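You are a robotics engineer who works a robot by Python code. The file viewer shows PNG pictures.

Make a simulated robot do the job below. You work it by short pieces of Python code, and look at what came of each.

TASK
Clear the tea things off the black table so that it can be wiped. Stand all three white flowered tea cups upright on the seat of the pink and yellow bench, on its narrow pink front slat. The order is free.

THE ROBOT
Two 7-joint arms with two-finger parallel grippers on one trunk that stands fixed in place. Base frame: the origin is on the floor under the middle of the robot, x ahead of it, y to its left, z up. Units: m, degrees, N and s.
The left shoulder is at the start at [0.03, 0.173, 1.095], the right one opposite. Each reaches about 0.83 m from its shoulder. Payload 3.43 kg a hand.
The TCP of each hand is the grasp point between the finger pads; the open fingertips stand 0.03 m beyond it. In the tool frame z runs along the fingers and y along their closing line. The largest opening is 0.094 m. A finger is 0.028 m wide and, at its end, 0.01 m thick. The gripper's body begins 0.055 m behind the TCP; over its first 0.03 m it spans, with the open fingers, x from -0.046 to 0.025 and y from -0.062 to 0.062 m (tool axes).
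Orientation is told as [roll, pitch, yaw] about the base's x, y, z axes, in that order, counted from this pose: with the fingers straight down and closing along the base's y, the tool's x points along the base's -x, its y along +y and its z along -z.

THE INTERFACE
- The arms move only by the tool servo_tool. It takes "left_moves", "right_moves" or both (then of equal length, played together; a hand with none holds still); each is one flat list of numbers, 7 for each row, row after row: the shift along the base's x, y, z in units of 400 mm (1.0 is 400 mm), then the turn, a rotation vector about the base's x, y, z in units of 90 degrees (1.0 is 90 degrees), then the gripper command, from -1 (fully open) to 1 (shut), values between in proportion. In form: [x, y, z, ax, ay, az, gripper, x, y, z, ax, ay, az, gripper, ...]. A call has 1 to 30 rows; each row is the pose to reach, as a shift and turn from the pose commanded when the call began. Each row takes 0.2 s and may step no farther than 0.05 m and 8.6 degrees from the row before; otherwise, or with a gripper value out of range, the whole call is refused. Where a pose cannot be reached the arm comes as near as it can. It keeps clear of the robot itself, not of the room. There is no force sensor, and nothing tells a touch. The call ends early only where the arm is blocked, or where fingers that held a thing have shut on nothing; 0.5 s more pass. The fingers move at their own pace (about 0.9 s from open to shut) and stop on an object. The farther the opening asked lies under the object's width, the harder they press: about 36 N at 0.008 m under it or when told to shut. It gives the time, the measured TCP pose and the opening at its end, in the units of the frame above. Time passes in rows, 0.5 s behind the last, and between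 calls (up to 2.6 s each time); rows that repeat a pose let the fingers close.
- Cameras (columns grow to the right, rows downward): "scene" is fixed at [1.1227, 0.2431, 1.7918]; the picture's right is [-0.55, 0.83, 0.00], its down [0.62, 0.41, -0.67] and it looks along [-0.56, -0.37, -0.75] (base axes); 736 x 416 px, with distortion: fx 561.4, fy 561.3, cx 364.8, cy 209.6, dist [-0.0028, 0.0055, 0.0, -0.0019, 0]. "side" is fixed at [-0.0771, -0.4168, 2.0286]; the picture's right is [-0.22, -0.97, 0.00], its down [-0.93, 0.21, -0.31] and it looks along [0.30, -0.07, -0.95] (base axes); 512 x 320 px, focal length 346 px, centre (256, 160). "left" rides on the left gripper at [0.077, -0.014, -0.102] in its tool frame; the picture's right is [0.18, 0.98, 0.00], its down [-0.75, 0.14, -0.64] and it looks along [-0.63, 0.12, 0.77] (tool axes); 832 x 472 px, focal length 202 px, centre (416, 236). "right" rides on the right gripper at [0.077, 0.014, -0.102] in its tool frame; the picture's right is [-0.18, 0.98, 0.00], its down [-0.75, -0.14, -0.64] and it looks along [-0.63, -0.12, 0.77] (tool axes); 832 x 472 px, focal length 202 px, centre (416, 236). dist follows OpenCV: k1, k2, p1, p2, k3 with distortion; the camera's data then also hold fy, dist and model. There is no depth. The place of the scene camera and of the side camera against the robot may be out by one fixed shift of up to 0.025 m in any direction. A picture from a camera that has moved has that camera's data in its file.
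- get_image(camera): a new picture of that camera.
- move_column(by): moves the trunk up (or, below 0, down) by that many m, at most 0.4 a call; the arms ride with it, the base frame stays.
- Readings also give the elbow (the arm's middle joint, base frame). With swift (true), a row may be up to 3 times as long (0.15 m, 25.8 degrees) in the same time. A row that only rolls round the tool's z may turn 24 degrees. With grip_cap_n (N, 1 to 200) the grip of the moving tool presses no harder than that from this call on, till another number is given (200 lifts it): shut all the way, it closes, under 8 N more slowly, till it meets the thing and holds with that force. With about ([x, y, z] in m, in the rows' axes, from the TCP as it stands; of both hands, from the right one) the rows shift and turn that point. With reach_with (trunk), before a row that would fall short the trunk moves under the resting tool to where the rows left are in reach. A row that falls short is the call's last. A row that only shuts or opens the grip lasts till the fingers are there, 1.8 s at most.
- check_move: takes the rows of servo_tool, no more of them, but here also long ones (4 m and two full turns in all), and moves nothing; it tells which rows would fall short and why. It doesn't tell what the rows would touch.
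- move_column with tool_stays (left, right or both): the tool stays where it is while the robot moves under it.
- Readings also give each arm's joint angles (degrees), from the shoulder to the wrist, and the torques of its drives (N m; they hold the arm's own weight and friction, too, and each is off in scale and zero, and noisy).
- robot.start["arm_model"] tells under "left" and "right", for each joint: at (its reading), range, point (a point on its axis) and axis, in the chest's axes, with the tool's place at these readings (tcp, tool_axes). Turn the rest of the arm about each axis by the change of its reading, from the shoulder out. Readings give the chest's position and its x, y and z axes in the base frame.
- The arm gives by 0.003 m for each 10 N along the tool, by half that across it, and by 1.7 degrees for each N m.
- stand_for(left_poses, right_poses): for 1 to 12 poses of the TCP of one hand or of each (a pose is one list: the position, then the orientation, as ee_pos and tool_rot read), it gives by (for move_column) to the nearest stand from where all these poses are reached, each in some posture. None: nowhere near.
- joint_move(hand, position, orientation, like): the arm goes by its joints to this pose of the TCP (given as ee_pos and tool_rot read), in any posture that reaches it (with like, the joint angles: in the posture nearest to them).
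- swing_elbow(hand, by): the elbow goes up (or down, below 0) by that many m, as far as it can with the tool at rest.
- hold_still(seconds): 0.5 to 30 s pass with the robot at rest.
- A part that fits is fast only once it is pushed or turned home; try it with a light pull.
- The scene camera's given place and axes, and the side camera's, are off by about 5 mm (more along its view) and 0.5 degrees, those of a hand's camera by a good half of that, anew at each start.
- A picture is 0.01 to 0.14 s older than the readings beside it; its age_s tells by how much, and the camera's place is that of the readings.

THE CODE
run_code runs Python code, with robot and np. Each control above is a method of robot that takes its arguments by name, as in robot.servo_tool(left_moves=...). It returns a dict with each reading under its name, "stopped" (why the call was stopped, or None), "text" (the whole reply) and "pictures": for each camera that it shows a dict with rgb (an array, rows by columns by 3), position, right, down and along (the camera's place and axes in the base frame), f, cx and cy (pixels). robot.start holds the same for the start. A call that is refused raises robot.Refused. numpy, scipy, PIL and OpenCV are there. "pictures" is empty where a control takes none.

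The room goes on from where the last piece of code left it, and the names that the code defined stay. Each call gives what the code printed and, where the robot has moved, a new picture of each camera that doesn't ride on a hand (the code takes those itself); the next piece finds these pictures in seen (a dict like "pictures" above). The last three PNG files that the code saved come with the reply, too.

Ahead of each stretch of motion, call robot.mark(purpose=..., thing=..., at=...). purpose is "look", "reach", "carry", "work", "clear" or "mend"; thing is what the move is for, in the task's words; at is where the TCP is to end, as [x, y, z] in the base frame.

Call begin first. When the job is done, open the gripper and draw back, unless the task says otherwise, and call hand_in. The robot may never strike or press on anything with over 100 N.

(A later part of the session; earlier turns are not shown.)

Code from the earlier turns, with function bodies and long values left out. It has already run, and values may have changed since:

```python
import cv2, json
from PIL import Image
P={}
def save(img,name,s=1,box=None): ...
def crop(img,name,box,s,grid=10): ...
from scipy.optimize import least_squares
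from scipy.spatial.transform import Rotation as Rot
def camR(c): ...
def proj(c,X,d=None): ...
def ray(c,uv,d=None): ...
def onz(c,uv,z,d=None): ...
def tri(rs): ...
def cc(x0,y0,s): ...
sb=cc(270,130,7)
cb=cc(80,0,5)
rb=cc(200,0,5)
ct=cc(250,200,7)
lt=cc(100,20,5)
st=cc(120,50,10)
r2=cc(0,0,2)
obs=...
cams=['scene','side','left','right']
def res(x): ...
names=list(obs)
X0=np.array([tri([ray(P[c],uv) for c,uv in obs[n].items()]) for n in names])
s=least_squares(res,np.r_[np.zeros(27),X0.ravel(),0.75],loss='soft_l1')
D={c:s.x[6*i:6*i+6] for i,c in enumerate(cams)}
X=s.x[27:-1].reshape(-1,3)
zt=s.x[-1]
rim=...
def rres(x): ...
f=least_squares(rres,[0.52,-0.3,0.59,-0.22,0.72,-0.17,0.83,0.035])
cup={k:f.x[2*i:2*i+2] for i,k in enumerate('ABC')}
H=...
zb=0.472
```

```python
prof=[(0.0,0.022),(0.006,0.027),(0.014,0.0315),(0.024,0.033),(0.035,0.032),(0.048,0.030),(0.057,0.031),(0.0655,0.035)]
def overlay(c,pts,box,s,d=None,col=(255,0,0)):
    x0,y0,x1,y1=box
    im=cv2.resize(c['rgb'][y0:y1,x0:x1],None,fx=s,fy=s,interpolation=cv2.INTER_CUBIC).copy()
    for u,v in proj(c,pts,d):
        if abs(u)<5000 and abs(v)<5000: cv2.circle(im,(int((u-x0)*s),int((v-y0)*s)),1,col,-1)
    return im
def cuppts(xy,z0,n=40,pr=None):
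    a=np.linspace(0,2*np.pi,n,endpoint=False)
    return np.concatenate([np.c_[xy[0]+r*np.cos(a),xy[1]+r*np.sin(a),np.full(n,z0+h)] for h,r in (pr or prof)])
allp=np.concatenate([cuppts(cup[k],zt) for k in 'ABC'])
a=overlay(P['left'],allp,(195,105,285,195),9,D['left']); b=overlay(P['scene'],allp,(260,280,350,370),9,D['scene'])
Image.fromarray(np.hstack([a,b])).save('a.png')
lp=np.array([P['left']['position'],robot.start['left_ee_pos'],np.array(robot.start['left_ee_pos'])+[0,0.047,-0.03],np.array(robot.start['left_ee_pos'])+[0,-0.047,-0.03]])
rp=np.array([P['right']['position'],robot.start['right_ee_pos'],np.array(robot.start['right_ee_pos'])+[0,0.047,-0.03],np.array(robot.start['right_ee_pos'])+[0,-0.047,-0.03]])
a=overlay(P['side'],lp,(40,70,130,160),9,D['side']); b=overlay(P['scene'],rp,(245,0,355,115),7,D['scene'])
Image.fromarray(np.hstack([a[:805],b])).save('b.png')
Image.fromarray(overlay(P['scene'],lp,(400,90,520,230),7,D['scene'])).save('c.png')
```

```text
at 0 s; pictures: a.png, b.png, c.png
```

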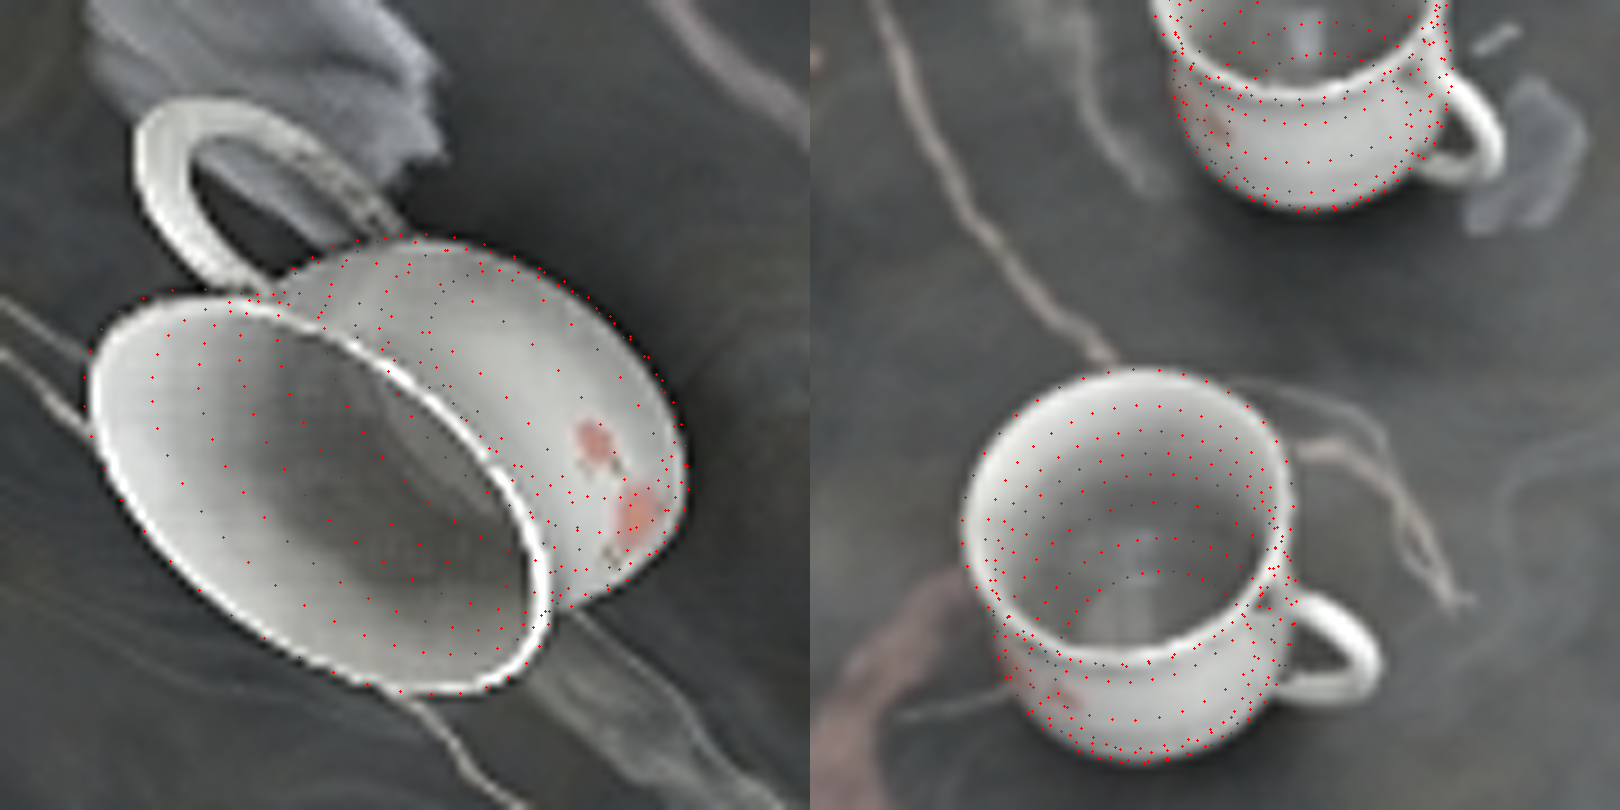

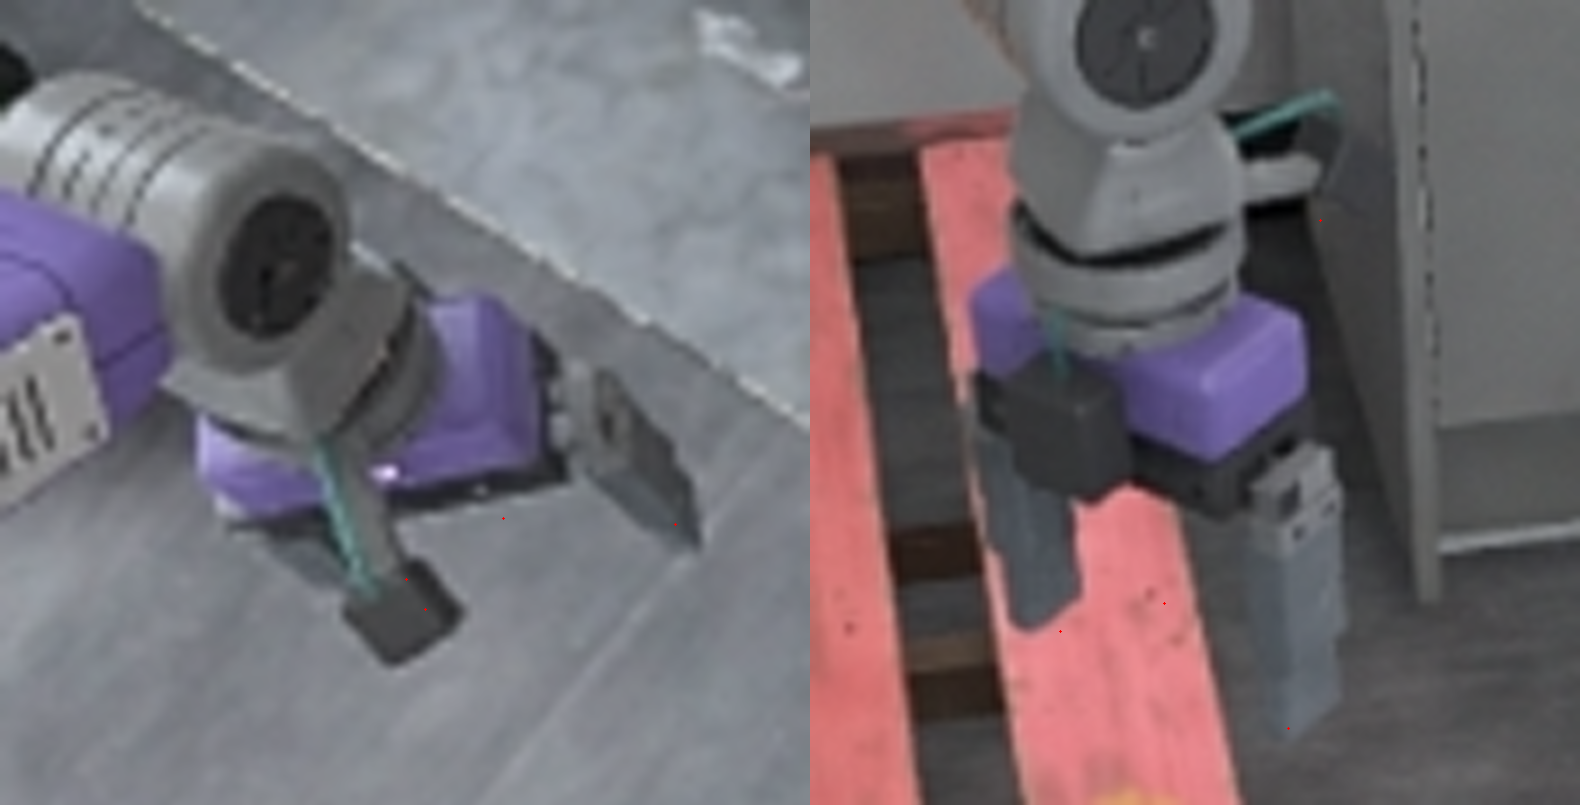

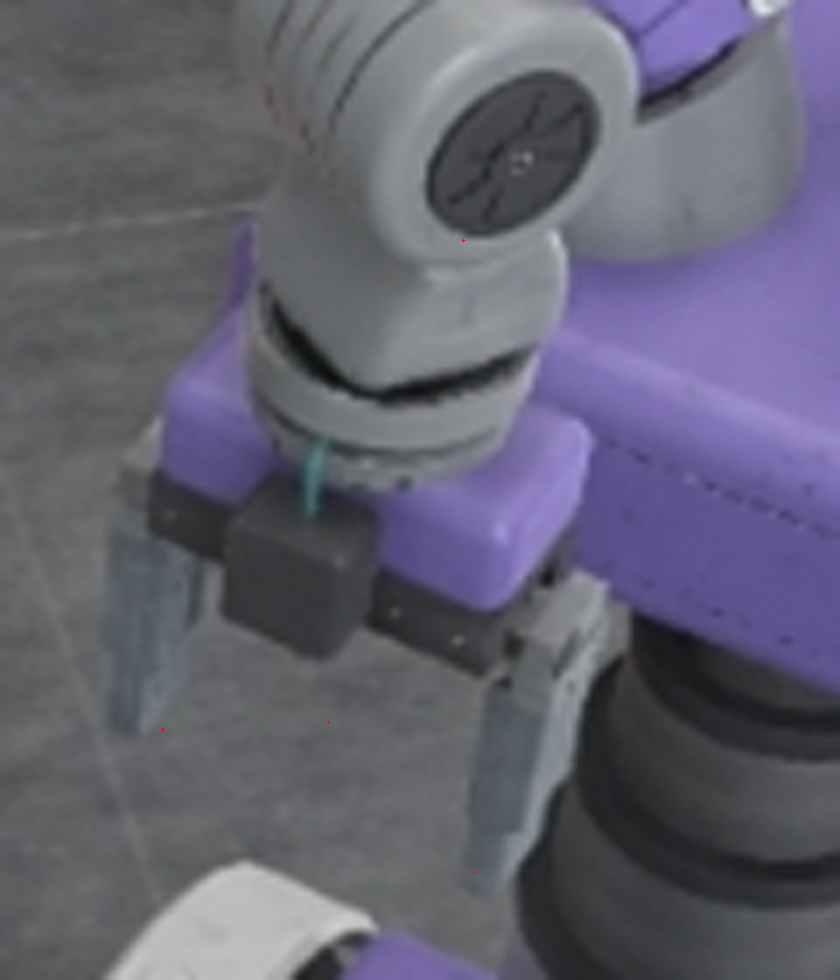

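```python
from scipy.interpolate import BSpline
def RR(tilt,az): return Rot.from_euler('xyz',[0,-tilt,az],degrees=True)
R0=np.diag([-1.,1,-1])
def tz(w): return RR(w[3],w[4]).apply([0,0,-1])
def back(w,d,up=0): w=np.array(w,float); w[:3]-=d*tz(w); w[2]+=up; return w
def path(ctrl,vmax=0.044,acc=0.016,vend=0.0):
    ctrl=np.array(ctrl,float); n=len(ctrl); k=min(2,n-1)
    t=np.r_[[0]*k,np.linspace(0,1,n-k+1),[1]*k]; W=BSpline(t,ctrl,k)(np.linspace(0,1,600))
    d=np.diff(W,axis=0); ds=np.maximum(np.linalg.norm(d[:,:3],axis=1),np.linalg.norm(d[:,3:],axis=1)*0.05/8.6)+1e-9
    S=np.r_[0,np.cumsum(ds)]; m=(S[1:]+S[:-1])/2
    v=np.minimum(vmax,np.minimum(np.sqrt(2*acc*m),np.sqrt(2*acc*(S[-1]-m)+vend**2)))
    T=np.r_[0,np.cumsum(ds/v)]; N=int(np.ceil(T[-1])); tt=np.linspace(0,T[-1],N+1)[1:]
    return np.stack([np.interp(tt,T,W[:,i]) for i in range(5)],1)
cur=np.r_[robot.start['right_ee_pos'],0,0]
def rows(W,g,c=None):
    c=cur if c is None else c
    g=np.broadcast_to(g,len(W)); out=[]
    for w,gi in zip(W,g): out+=list((w[:3]-c[:3])/0.4)+list((RR(w[3],w[4])*RR(c[3],c[4]).inv()).as_rotvec()/(np.pi/2))+[gi]
    return [float(x) for x in out]
def show(r):
    print({k:r[k] for k in ['stopped','t','right_ee_pos','right_tool_rot','right_opening','right_joint angles','right_joint torques','right_elbow','chest position']})
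def go(W,g,**kw):
    global cur,last
    last=robot.servo_tool(right_moves=rows(W,g),**kw); cur=np.array(W[-1]); print('aim',cur); show(last)
    if last['stopped']: print(last['text'])
    return last
def grasp(xy,z0,tilt,az,f0,h): return np.array([xy[0]+f0*np.cos(np.radians(az)),xy[1]+f0*np.sin(np.radians(az)),z0+h,tilt,az])
s0=np.array([0.0976,-0.660]); sd=np.array([-0.7065,-0.7077])
gA=grasp(cup['A'],zt,30,-10,0,0.047); gB=grasp(cup['B'],zt,25,45,0,0.047); gC=grasp(cup['C'],zt,50,53,-0.010,0.040)
pA=grasp(s0+0.26*sd,0.473,30,-97,0,0.047); pB=grasp(s0+0.155*sd,0.473,25,-90,0,0.047); pC=grasp(s0+0.05*sd,0.473,50,-75,-0.010,0.040)
tp=lambda w:[float(x) for x in [*w[:3],0,-w[3],w[4]]]
for nm,w in dict(gA=gA,gB=gB,gC=gC,pA=pA,pB=pB,pC=pC).items():
    wr=back(w,0.205)[:3]; print(nm,w,np.linalg.norm(wr-[0.03,-0.173,0.895]))
print(robot.stand_for(right_poses=[tp(w) for w in [gA,gB,gC,back(gC,0,0.05),back(gB,0,0.07),pA,pB,pC]])['text'])
preA=back(gA,0.08)
W=path([cur,back(gA,0.16),preA]); print(W)
print(robot.check_move(right_moves=rows(np.vstack([W,gA]),-1))['text'])
```

```text
gA [  0.5184  -0.2912   0.8123  30.     -10.    ] 0.41131445943102646
gB [ 0.5987 -0.2066  0.8123 25.     45.    ] 0.5264370504204801
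gC [ 0.7249 -0.1618  0.8053 50.     53.    ] 0.6125634007508921
pA [ -0.0861  -0.844    0.52    30.     -97.    ] 0.6113826722795127
pB [ -0.0119  -0.7697   0.52    25.     -90.    ] 0.5456311809631169
pC [  0.0597  -0.6857   0.513   50.     -75.    ] 0.4394115984770906
by: None
[[  0.317   -0.4497   1.0337   1.0658  -0.3553]
 [  0.329   -0.4331   1.0254   3.8593  -1.2864]
 [  0.3486  -0.4067   1.0114   8.3173  -2.7724]
 [  0.3713  -0.3773   0.9943  13.2878  -4.4293]
 [  0.3944  -0.3493   0.9756  18.0733  -6.0244]
 [  0.418   -0.3233   0.9547  22.5681  -7.5227]
 [  0.4421  -0.3009   0.9306  26.5448  -8.8483]
 [  0.463   -0.2873   0.9057  29.127   -9.709 ]
 [  0.475   -0.284    0.8883  29.9317  -9.9772]
 [  0.479   -0.2842   0.8816  30.     -10.    ]]
every row is in reach
at 0 s; pictures: scene, side
```

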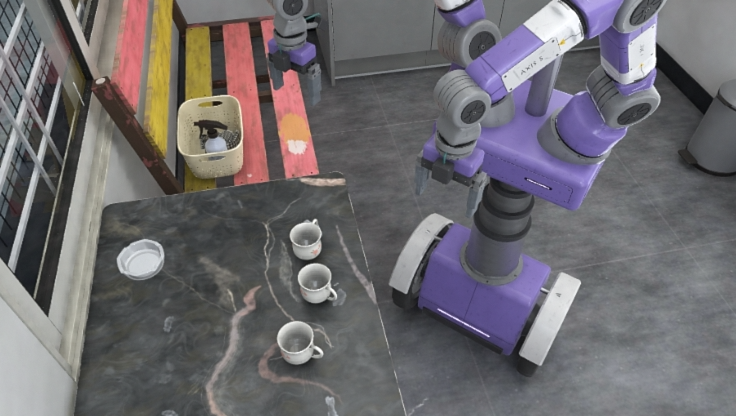

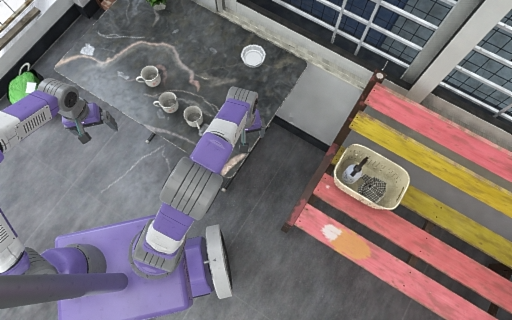

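```python
sf=lambda ws: robot.stand_for(right_poses=[tp(w) for w in ws])['text']
for nm,w in dict(gA=gA,gB=gB,gC=gC,pA=pA,pB=pB,pC=pC).items(): print(nm,sf([w]))
for tilt,az in [(50,45),(55,53),(55,45),(60,53),(60,45),(50,30),(50,0),(45,0),(40,0),(35,0),(50,-45),(50,-55)]:
    w=grasp(cup['C'],zt,tilt,az,-0.010,0.040); wr=back(w,0.205)[:3]
    print('C',tilt,az,np.linalg.norm(wr[:2]-[0.03,-0.173]).round(3),wr[2].round(3),sf([w]))
for tilt,s_ in [(30,0.24),(30,0.22),(35,0.26),(40,0.26),(45,0.26),(50,0.26)]:
    w=grasp(s0+s_*sd,0.473,tilt,-97,0,0.045); wr=back(w,0.205)[:3]
    print('pA',tilt,s_,np.linalg.norm(wr-[0.03,-0.173,0.885]).round(3),sf([w]))
```

```text
gA by: 0.0
gB by: -0.1
gC by: None
pA by: None
pB by: -0.2
pC by: -0.1
C 50 45 0.591 0.937 by: -0.2
C 55 53 0.606 0.923 by: None
C 55 45 0.585 0.923 by: -0.1
C 60 53 0.602 0.908 by: None
C 60 45 0.579 0.908 by: -0.2
C 50 30 0.56 0.937 by: -0.1
C 50 0 0.534 0.937 by: -0.1
C 45 0 0.546 0.95 by: -0.1
C 40 0 0.559 0.962 by: -0.1
C 35 0 0.574 0.973 by: -0.1
C 50 -45 0.599 0.937 by: None
C 50 -55 0.625 0.937 by: None
pA 30 0.24 0.593 by: None
pA 30 0.22 0.578 by: -0.2
pA 35 0.26 0.598 by: None
pA 40 0.26 0.588 by: -0.2
pA 45 0.26 0.58 by: -0.2
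pA 50 0.26 0.575 by: -0.2
at 0 s; pictures: scene, side
```

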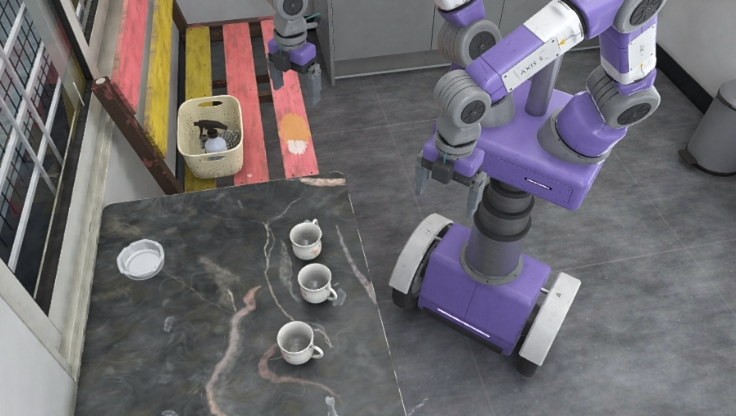

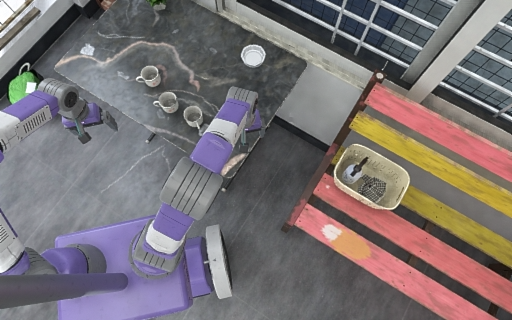

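```python
M=robot.start['arm_model']['right']
def fk(q,chest=np.array([0,0,1.095])):
    Rm=np.eye(3); t=np.zeros(3); pts=[]
    for i in range(7):
        p=np.array(M['point'][i]); a=np.array(M['axis'][i]); a/=np.linalg.norm(a)
        pts.append(Rm@p+t+chest)
        Ri=Rot.from_rotvec(a*np.radians(q[i]-M['at'][i])).as_matrix()
        t=t+Rm@(p-Ri@p); Rm=Rm@Ri
    return Rm@np.array(M['tcp'])+t+chest, Rm@np.array(M['tool_axes']).T, np.array(pts)
for e in [2,10,15,20,30,40,45,50,60]:
    q=list(M['at']); q[3]=e; _,_,p=fk(q); print(e,np.linalg.norm(p[5]-p[1]).round(4))
for tilt,az in [(50,45),(50,48),(50,50),(50,53),(55,50),(55,53),(50,56)]:
    w=grasp(cup['C'],zt+0.2,tilt,az,-0.010,0.040); wr=back(w,0.205)[:3]
    print('C',tilt,az,np.linalg.norm(wr-[0.03,-0.173,1.095]).round(3),robot.check_move(right_moves=rows(path([cur,w]),-1))['text'])
for tilt,s_ in [(30,0.26),(35,0.26),(40,0.26)]:
    w=grasp(s0+s_*sd,0.473+0.2,tilt,-97,0,0.045); wr=back(w,0.205)[:3]
    print('pA',tilt,s_,np.linalg.norm(wr-[0.03,-0.173,1.095]).round(3),robot.check_move(right_moves=rows(path([cur,w]),-1))['text'])
```

```text
2 0.6212
10 0.6239
15 0.624
20 0.623
30 0.6173
40 0.607
45 0.6001
50 0.592
60 0.5726
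C 50 45 0.593 every row is in reach
C 50 48 0.6 every row is in reach
C 50 50 0.605 every row is in reach
C 50 53 0.613 every row is in reach
C 55 50 0.599 every row is in reach
C 55 53 0.607 every row is in reach
C 50 56 0.62 every row is in reach
pA 30 0.26 0.612 every row is in reach
pA 35 0.26 0.601 every row is in reach
pA 40 0.26 0.592 every row is in reach
at 0 s; pictures: scene, side
```

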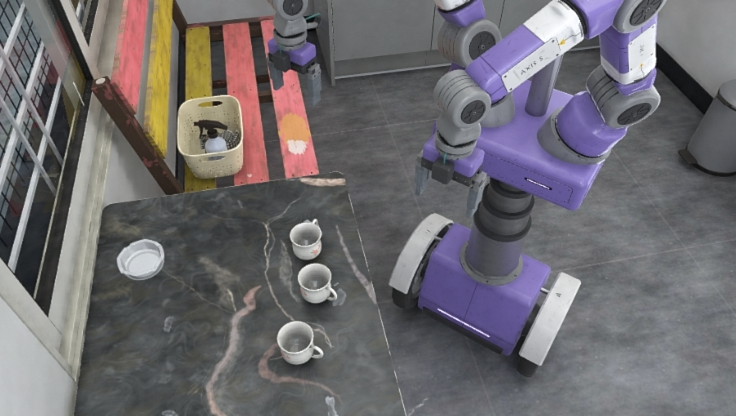

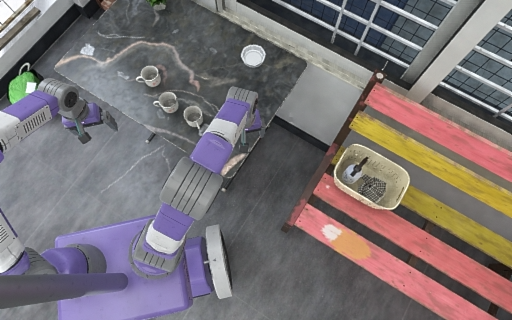

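```python
robot.mark(purpose='reach',thing='nearest white flowered tea cup',at=[float(x) for x in gA[:3]])
go(path([cur,back(gA,0.16),preA]),-1)
h1=robot.get_image(camera='right')['pictures']['right']
rimp=np.concatenate([cuppts(cup[k],zt,60,[prof[-1],prof[2]]) for k in 'ABC'])
Image.fromarray(overlay(h1,rimp,(260,60,600,320),4)).save('a.png')
print({k:v for k,v in h1.items() if k!='rgb'})
```

```text
aim [  0.479   -0.2842   0.8816  30.     -10.    ]
{'stopped': None, 't': 2.5, 'right_ee_pos': [0.4799, -0.2851, 0.8815], 'right_tool_rot': [-0.2, -29.8, -9.9], 'right_opening': 0.0938, 'right_joint angles': [-22.0, 43.1, -46.9, 122.0, -47.0, -15.1, 47.7], 'right_joint torques': [-4.09, -10.26, -1.52, -4.31, 0.29, -0.62, 0.04], 'right_elbow': [0.2587, -0.1862, 1.3239], 'chest position': [-0.0007, -0.0001, 1.0947]}
{'position': array([ 0.3679, -0.2509,  0.9313]), 'right': array([0.3283, 0.9404, 0.0879]), 'down': array([ 0.3062, -0.194 ,  0.932 ]), 'along': array([ 0.8935, -0.2791, -0.3518]), 'f': 201.8, 'cx': 416.0, 'cy': 236.0, 'age_s': 0.046}
at 2 s; pictures: scene, side, a.png
```

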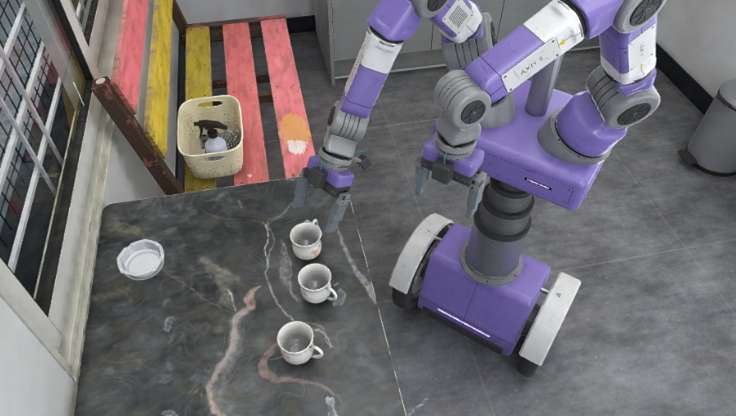

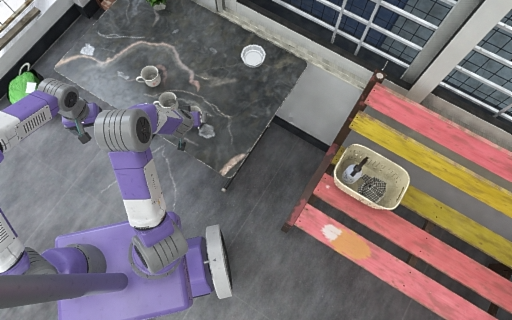

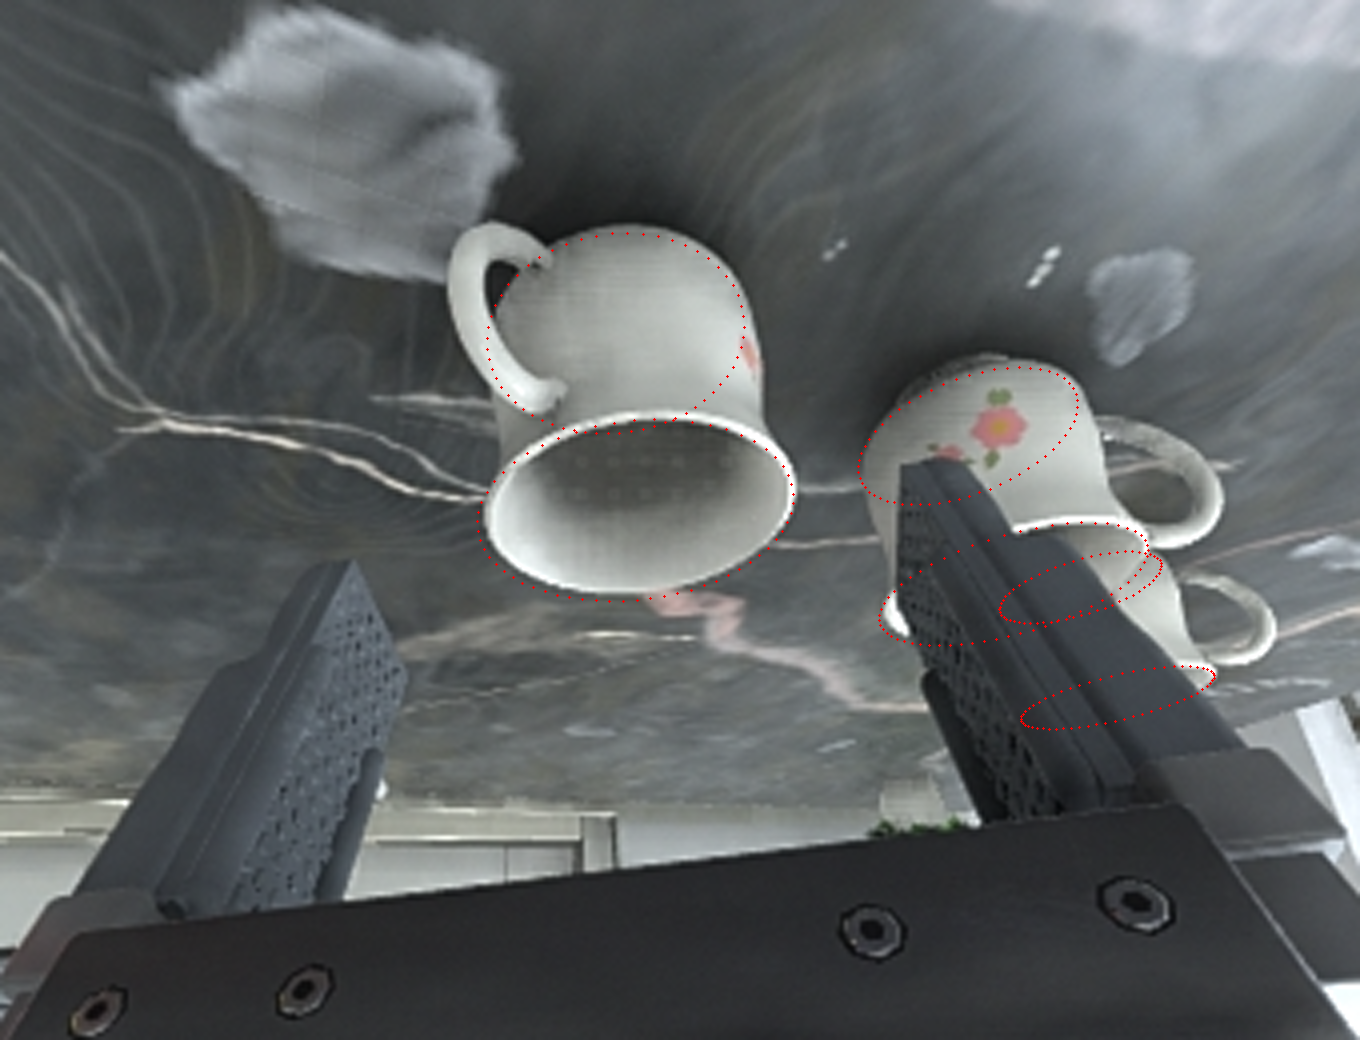

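```python
W=path([cur,gA],vmax=0.03,acc=0.012)
W=np.vstack([W,W[-1]]); g=[-1]*(len(W)-1)+[1]
go(W,g,grip_cap_n=16)
h2=robot.get_image(camera='right')['pictures']['right']
Image.fromarray(overlay(h2,rimp,(260,80,600,340),4)).save('a.png')
```

```text
aim [  0.5184  -0.2912   0.8123  30.     -10.    ]
{'stopped': None, 't': 5.7, 'right_ee_pos': [0.5191, -0.2916, 0.8133], 'right_tool_rot': [-0.1, -29.8, -9.9], 'right_opening': 0.0711, 'right_joint angles': [-13.8, 56.7, -41.8, 110.1, -43.3, -18.4, 48.4], 'right_joint torques': [-5.12, -12.93, -2.49, -3.69, 0.28, -0.52, 0.11], 'right_elbow': [0.3142, -0.1834, 1.2528], 'chest position': [-0.0008, -0.0, 1.0947]}
at 6 s; pictures: scene, side, a.png
```

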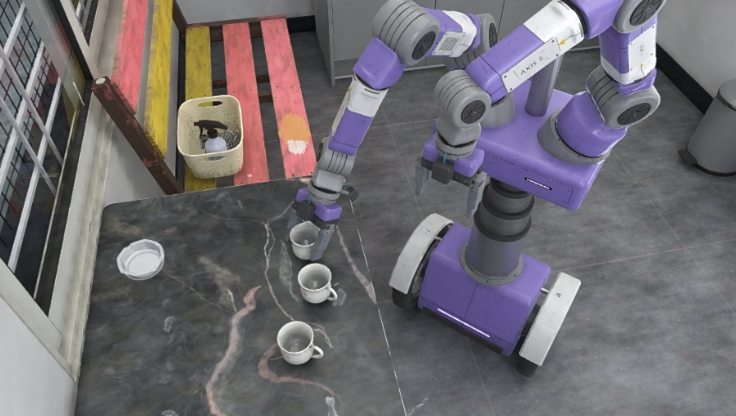

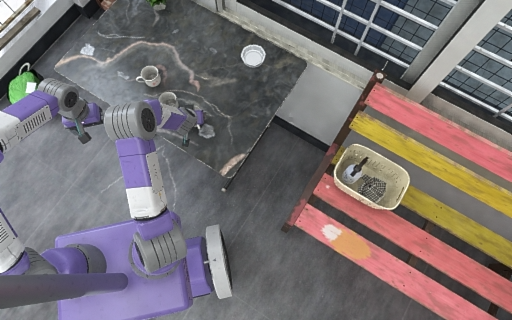

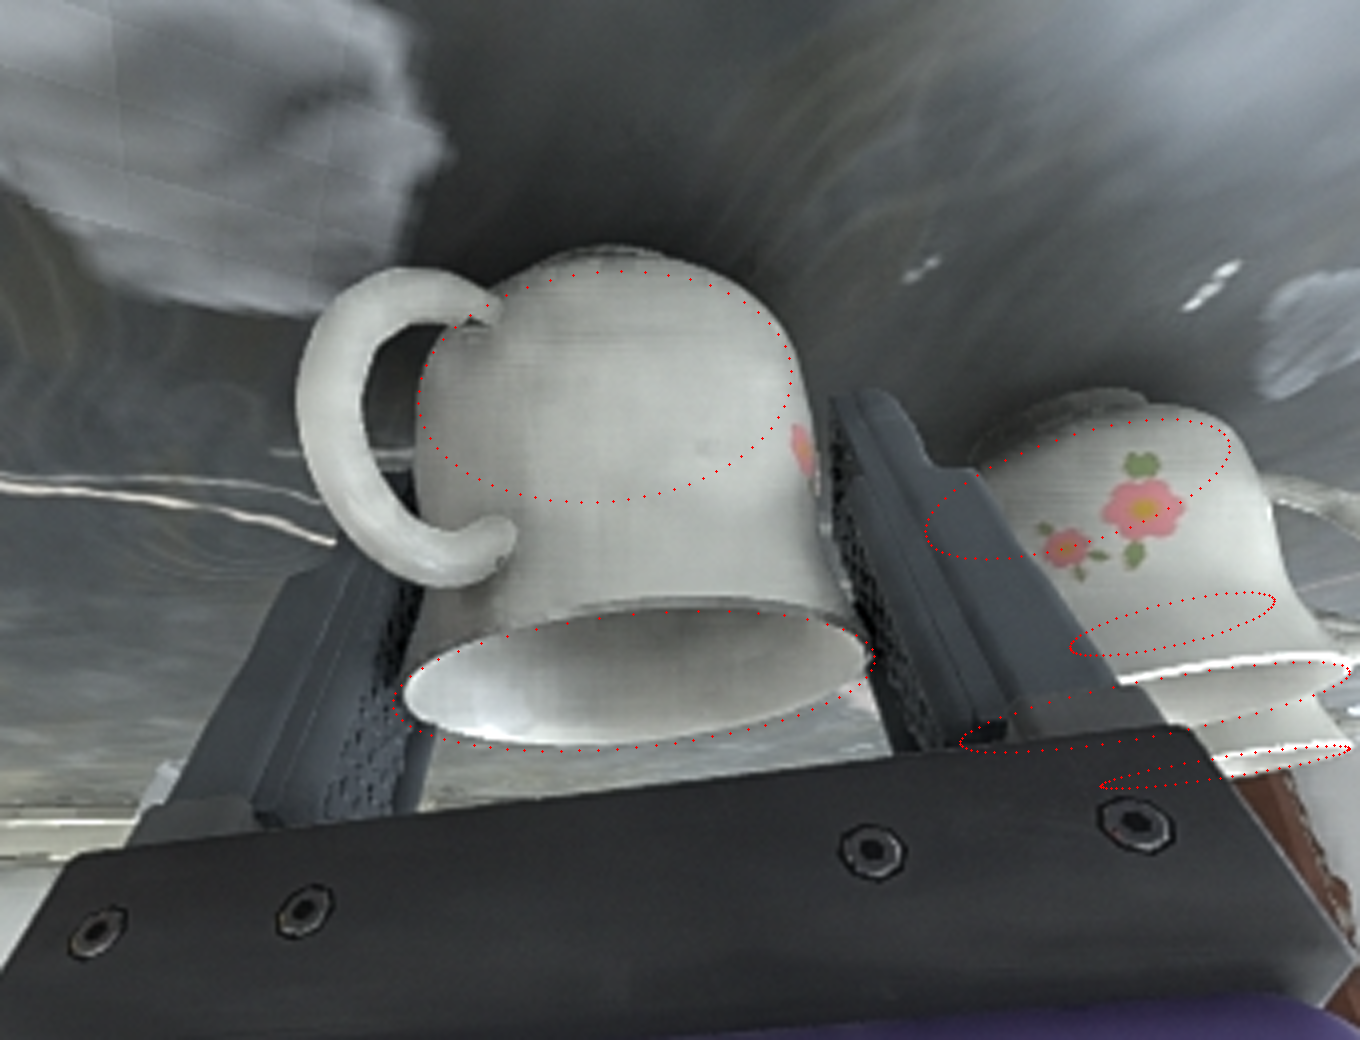

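```python
r=robot.get_image(camera='right'); print(r.get('right_opening'))
pA=grasp(s0+0.25*sd,0.473,30,-97,0,0.047)
ovA=back(pA,0,0.205+0.045)
W=path([cur,cur+[-0.005,-0.008,0.075,0,0],[0.34,-0.70,0.89,30,-55],ovA])
print(W)
c=robot.check_move(right_moves=rows(W,1))['text']; print(c)
if 'every row' in c:
    robot.mark(purpose='carry',thing='first white flowered tea cup',at=[float(x) for x in pA[:3]])
    go(W,1)
    h3=robot.get_image(camera='right')['pictures']['right']
    sn=np.array([0.7077,-0.7065])
    slat=np.array([[*(s0+s_*sd+o*sn),0.473] for s_ in np.arange(-0.01,0.6,0.01) for o in (-0.055,0,0.055)])
    Image.fromarray(overlay(h3,np.vstack([slat,cuppts(cur[:2],cur[2]-0.047,60,[prof[-1],prof[2]])]),(0,0,832,472),2)).save('a.png')
```

```text
None
[[  0.5175  -0.2929   0.8212  30.     -10.084 ]
 [  0.512   -0.3044   0.8422  30.     -11.1272]
 [  0.4985  -0.3347   0.8637  30.     -14.271 ]
 [  0.4818  -0.3728   0.8765  30.     -18.3995]
 [  0.4646  -0.4122   0.8835  30.     -22.7458]
 [  0.4473  -0.4521   0.8872  30.     -27.1791]
 [  0.4299  -0.4921   0.8886  30.     -31.6547]
 [  0.4107  -0.5312   0.8881  30.     -36.2142]
 [  0.3865  -0.5673   0.8855  30.     -40.9056]
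 [  0.3584  -0.6003   0.881   30.     -45.6354]
 [  0.3273  -0.6303   0.8751  30.     -50.3429]
 [  0.2941  -0.6576   0.8681  30.     -54.9957]
 [  0.2592  -0.6826   0.8602  30.     -59.5787]
 [  0.2232  -0.7055   0.8516  30.     -64.0872]
 [  0.1861  -0.7266   0.8423  30.     -68.5213]
 [  0.1484  -0.7461   0.8326  30.     -72.8841]
 [  0.1101  -0.7643   0.8225  30.     -77.1795]
 [  0.0713  -0.7813   0.8121  30.     -81.412 ]
 [  0.0321  -0.7972   0.8013  30.     -85.586 ]
 [ -0.0073  -0.8121   0.7903  30.     -89.7056]
 [ -0.0446  -0.8254   0.7798  30.     -93.5231]
 [ -0.0688  -0.8336   0.7729  30.     -95.9757]
 [ -0.079   -0.8369   0.77    30.     -97.    ]]
every row is in reach
aim [ -0.079   -0.8369   0.77    30.     -97.    ]
{'stopped': None, 't': 10.8, 'right_ee_pos': [-0.0788, -0.8381, 0.7694], 'right_tool_rot': [-0.1, -30.1, -97.0], 'right_opening': 0.0711, 'right_joint angles': [112.5, 63.3, 32.5, 51.6, -47.4, 23.0, 24.3], 'right_joint torques': [1.55, -20.16, 2.31, -6.26, 0.0, -0.79, -0.01], 'right_elbow': [-0.0677, -0.4859, 1.1087], 'chest position': [0.0006, 0.0004, 1.0952]}
at 11 s; pictures: scene, side, a.png
```

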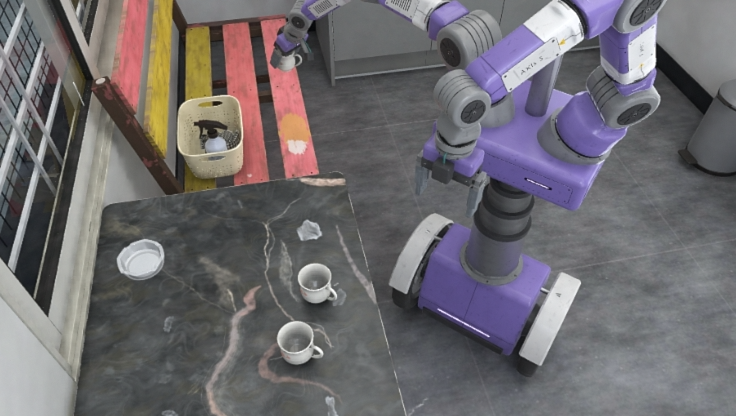

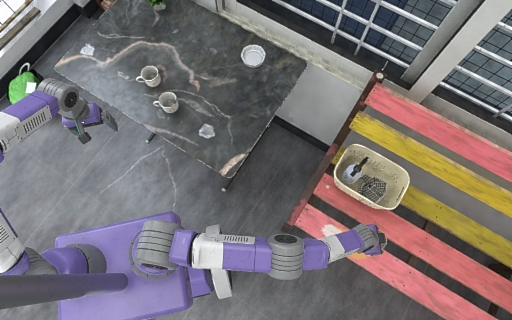

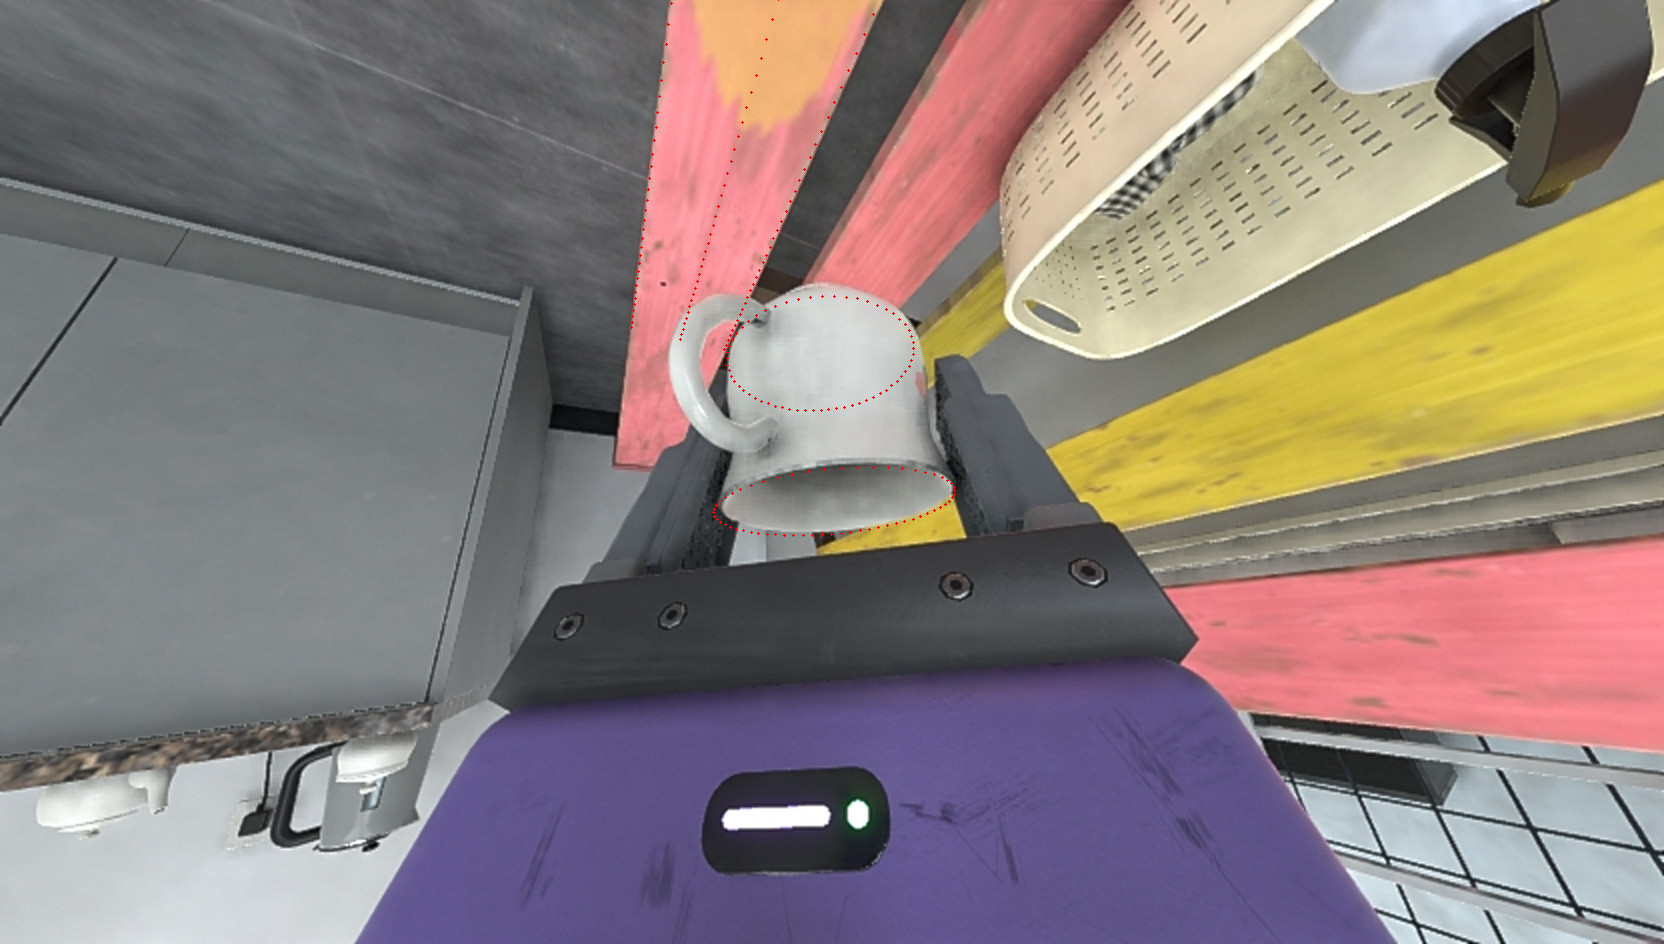

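```python
r=robot.move_column(by=-0.205); show(r); print(r['left_ee_pos'],r['trunk travel left (down, up)'])
h4=robot.get_image(camera='right')['pictures']['right']
Image.fromarray(overlay(h4,np.vstack([slat,cuppts(pA[:2],0.473,40,[prof[0]])]),(0,0,832,472),2)).save('a.png')
print(h3['position'],h4['position'])
```

```text
{'stopped': None, 't': 13.8, 'right_ee_pos': [-0.0798, -0.8383, 0.5665], 'right_tool_rot': [-0.1, -30.1, -97.0], 'right_opening': 0.0711, 'right_joint angles': [113.5, 63.8, 35.3, 51.6, -51.3, 24.0, 26.1], 'right_joint torques': [0.64, -19.24, 2.27, -6.15, -0.06, -0.84, 0.11], 'right_elbow': [-0.0728, -0.4792, 0.9011], 'chest position': [-0.0002, 0.0001, 0.8894]}
[0.4284, -0.013, 0.8417] [-0.007, 0.403]
[-0.0497 -0.7229  0.8197] [-0.0488 -0.7235  0.6168]
at 14 s; pictures: scene, side, a.png
```

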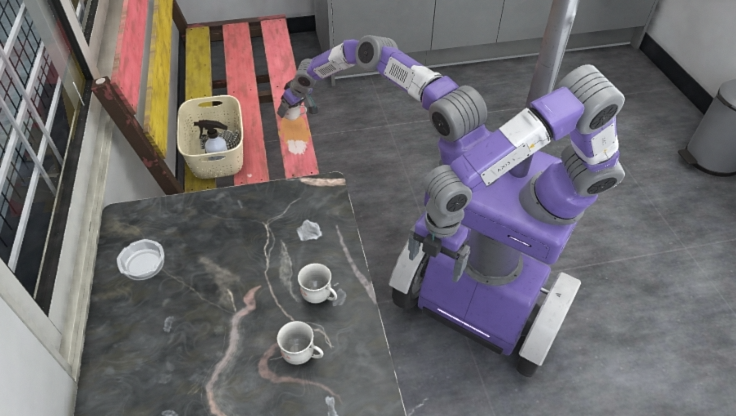

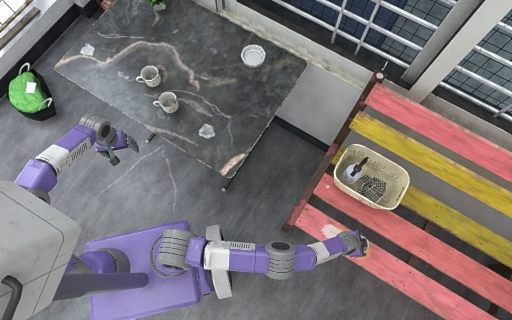

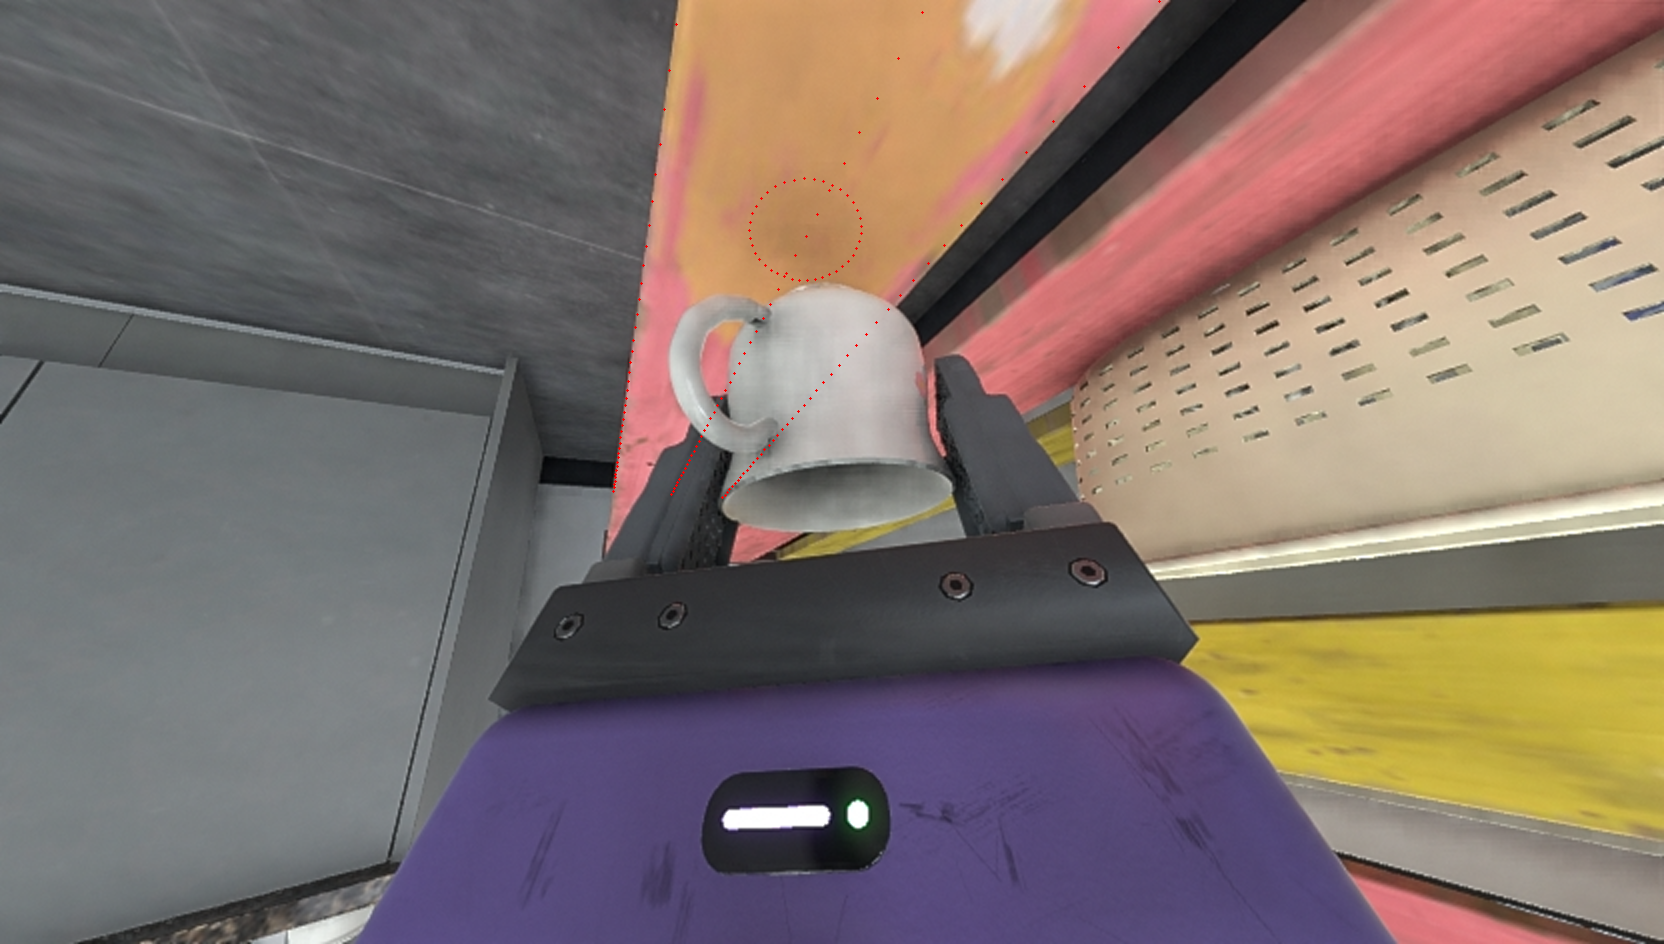

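```python
def samp(c,X,d=None):
    uv=proj(c,X,d)-0.5
    im=cv2.GaussianBlur(c['rgb'].astype(np.float32),(0,0),0.8)
    from scipy.ndimage import map_coordinates
    return np.stack([map_coordinates(im[...,k],[uv[:,1],uv[:,0]],order=1,mode='nearest') for k in range(3)],1)
def sweep(c1,c2,box,zs):
    uv=[(u,v) for u in np.arange(box[0],box[2],1.) for v in np.arange(box[1],box[3],1.)]
    V=np.array([ray(c1,q)[1] for q in uv]); p=c1['position']; out=[]
    for z in zs:
        X=p+V*((z-p[2])/V[:,2])[:,None]; a=samp(c1,X); b=samp(c2,X); a-=a.mean(0); b-=b.mean(0)
        out.append((a*b).sum()/np.sqrt((a*a).sum()*(b*b).sum()))
    i=np.argmax(out); return round(zs[i],4),round(out[i],3)
print('slat',sweep(h3,h4,(345,5,435,30),np.arange(0.46,0.486,0.0005)),sweep(h3,h4,(400,5,440,45),np.arange(0.46,0.486,0.0005)))
print('table',sweep(h2,h1,(262,85,380,140),np.arange(0.75,0.78,0.0005)),sweep(h2,h1,(475,135,598,165),np.arange(0.75,0.78,0.0005)),sweep(h2,h1,(180,180,325,225),np.arange(0.75,0.78,0.0005)))
```

```text
slat (np.float64(0.478), np.float32(0.573)) (np.float64(0.475), np.float32(0.73))
table (np.float64(0.7645), np.float32(0.978)) (np.float64(0.764), np.float32(0.981)) (np.float64(0.763), np.float32(0.966))
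at 14 s; pictures: none, as the robot has not moved
```

```python
def rect(c,z,d=None,sr=(0.14,0.32),orr=(-0.075,0.075),res=0.0004):
    S,O=np.meshgrid(np.arange(*sr,res),np.arange(*orr,res),indexing='ij')
    X=np.c_[s0+S.reshape(-1,1)*sd+O.reshape(-1,1)*sn,np.full(S.size,z)]
    return samp(c,X,d).reshape(*S.shape,3)
ims=[rect(h3,0.473),rect(h4,0.473),rect(P['side'],0.473,D['side']),rect(P['scene'],0.473,D['scene'])]
Image.fromarray(np.hstack(ims).astype(np.uint8)).save('a.png')
for z in np.arange(0.466,0.483,0.001):
    a,b=[rect(c,z,sr=(0.24,0.285),orr=(-0.05,0.05)) for c in (h3,h4)]
    fa,fb=[(x[...,1]-x[...,2])/x[...,0] for x in (a,b)]
    e=[]
    for c in (h3,h4):
        x=rect(c,z,sr=(0.24,0.28))[...,0].mean(0); g_=np.gradient(x); e+=[-0.075+0.0004*np.argmax(g_),-0.075+0.0004*np.argmin(g_)]
    print(round(z,3),np.corrcoef(fa.ravel(),fb.ravel())[0,1].round(4),np.array(e))
```

```text
0.466 0.472 [-0.0598  0.059  -0.055   0.0634]
0.467 0.4746 [-0.0594  0.0586 -0.055   0.0626]
0.468 0.4797 [-0.0594  0.0582 -0.055   0.0618]
0.469 0.4868 [-0.0594  0.0578 -0.055   0.061 ]
0.47 0.4951 [-0.0594  0.0578 -0.055   0.0602]
0.471 0.504 [-0.0594  0.0574 -0.055   0.0594]
0.472 0.5129 [-0.0594  0.057  -0.055   0.0586]
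0.473 0.521 [-0.0594  0.0566 -0.055   0.0578]
0.474 0.5279 [-0.0594  0.0562 -0.055   0.057 ]
0.475 0.5332 [-0.0594  0.0558 -0.0554  0.0562]
0.476 0.5366 [-0.059   0.0558 -0.0554  0.0554]
0.477 0.5381 [-0.059   0.0554 -0.0554  0.0546]
0.478 0.5377 [-0.059   0.055  -0.0554  0.0538]
0.479 0.5352 [-0.059   0.0546 -0.0554  0.053 ]
0.48 0.5306 [-0.059   0.0542 -0.0554  0.0522]
0.481 0.5243 [-0.059   0.0538 -0.0554  0.0514]
0.482 0.5165 [-0.059   0.0538 -0.0554  0.0502]
at 14 s; pictures: a.png
```

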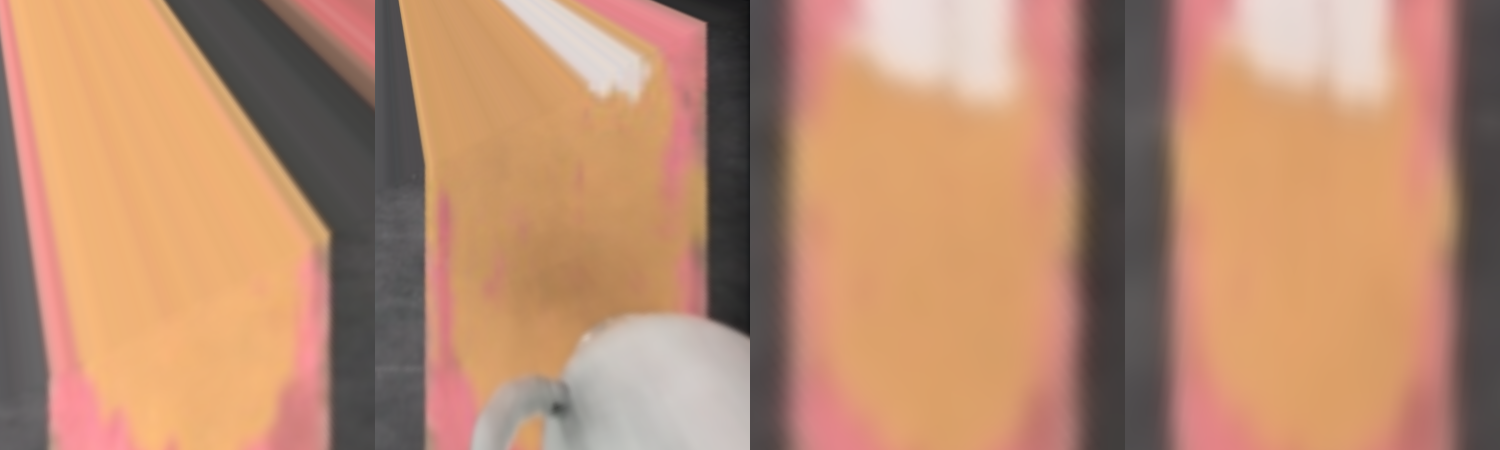

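```python
cur[2]-=0.205
pA[2]=0.521
go(path([cur,pA],vmax=0.018,acc=0.006),1)
h5=robot.get_image(camera='right')['pictures']['right']
Image.fromarray(np.hstack([overlay(h,cuppts(pA[:2],0.475,40,[prof[0]]),(320,110,510,290),4) for h in (h4,h5)])).save('a.png')
```

```text
aim [ -0.079   -0.8369   0.521   30.     -97.    ]
{'stopped': None, 't': 15.2, 'right_ee_pos': [-0.0783, -0.8382, 0.5216], 'right_tool_rot': [-0.1, -30.2, -97.0], 'right_opening': 0.0711, 'right_joint angles': [111.0, 71.1, 34.9, 43.8, -50.9, 23.3, 23.2], 'right_joint torques': [1.22, -18.18, 1.5, -5.79, 0.09, -0.62, 0.07], 'right_elbow': [-0.0623, -0.4795, 0.8585], 'chest position': [-0.0002, 0.0001, 0.8893]}
at 15 s; pictures: scene, side, a.png
```

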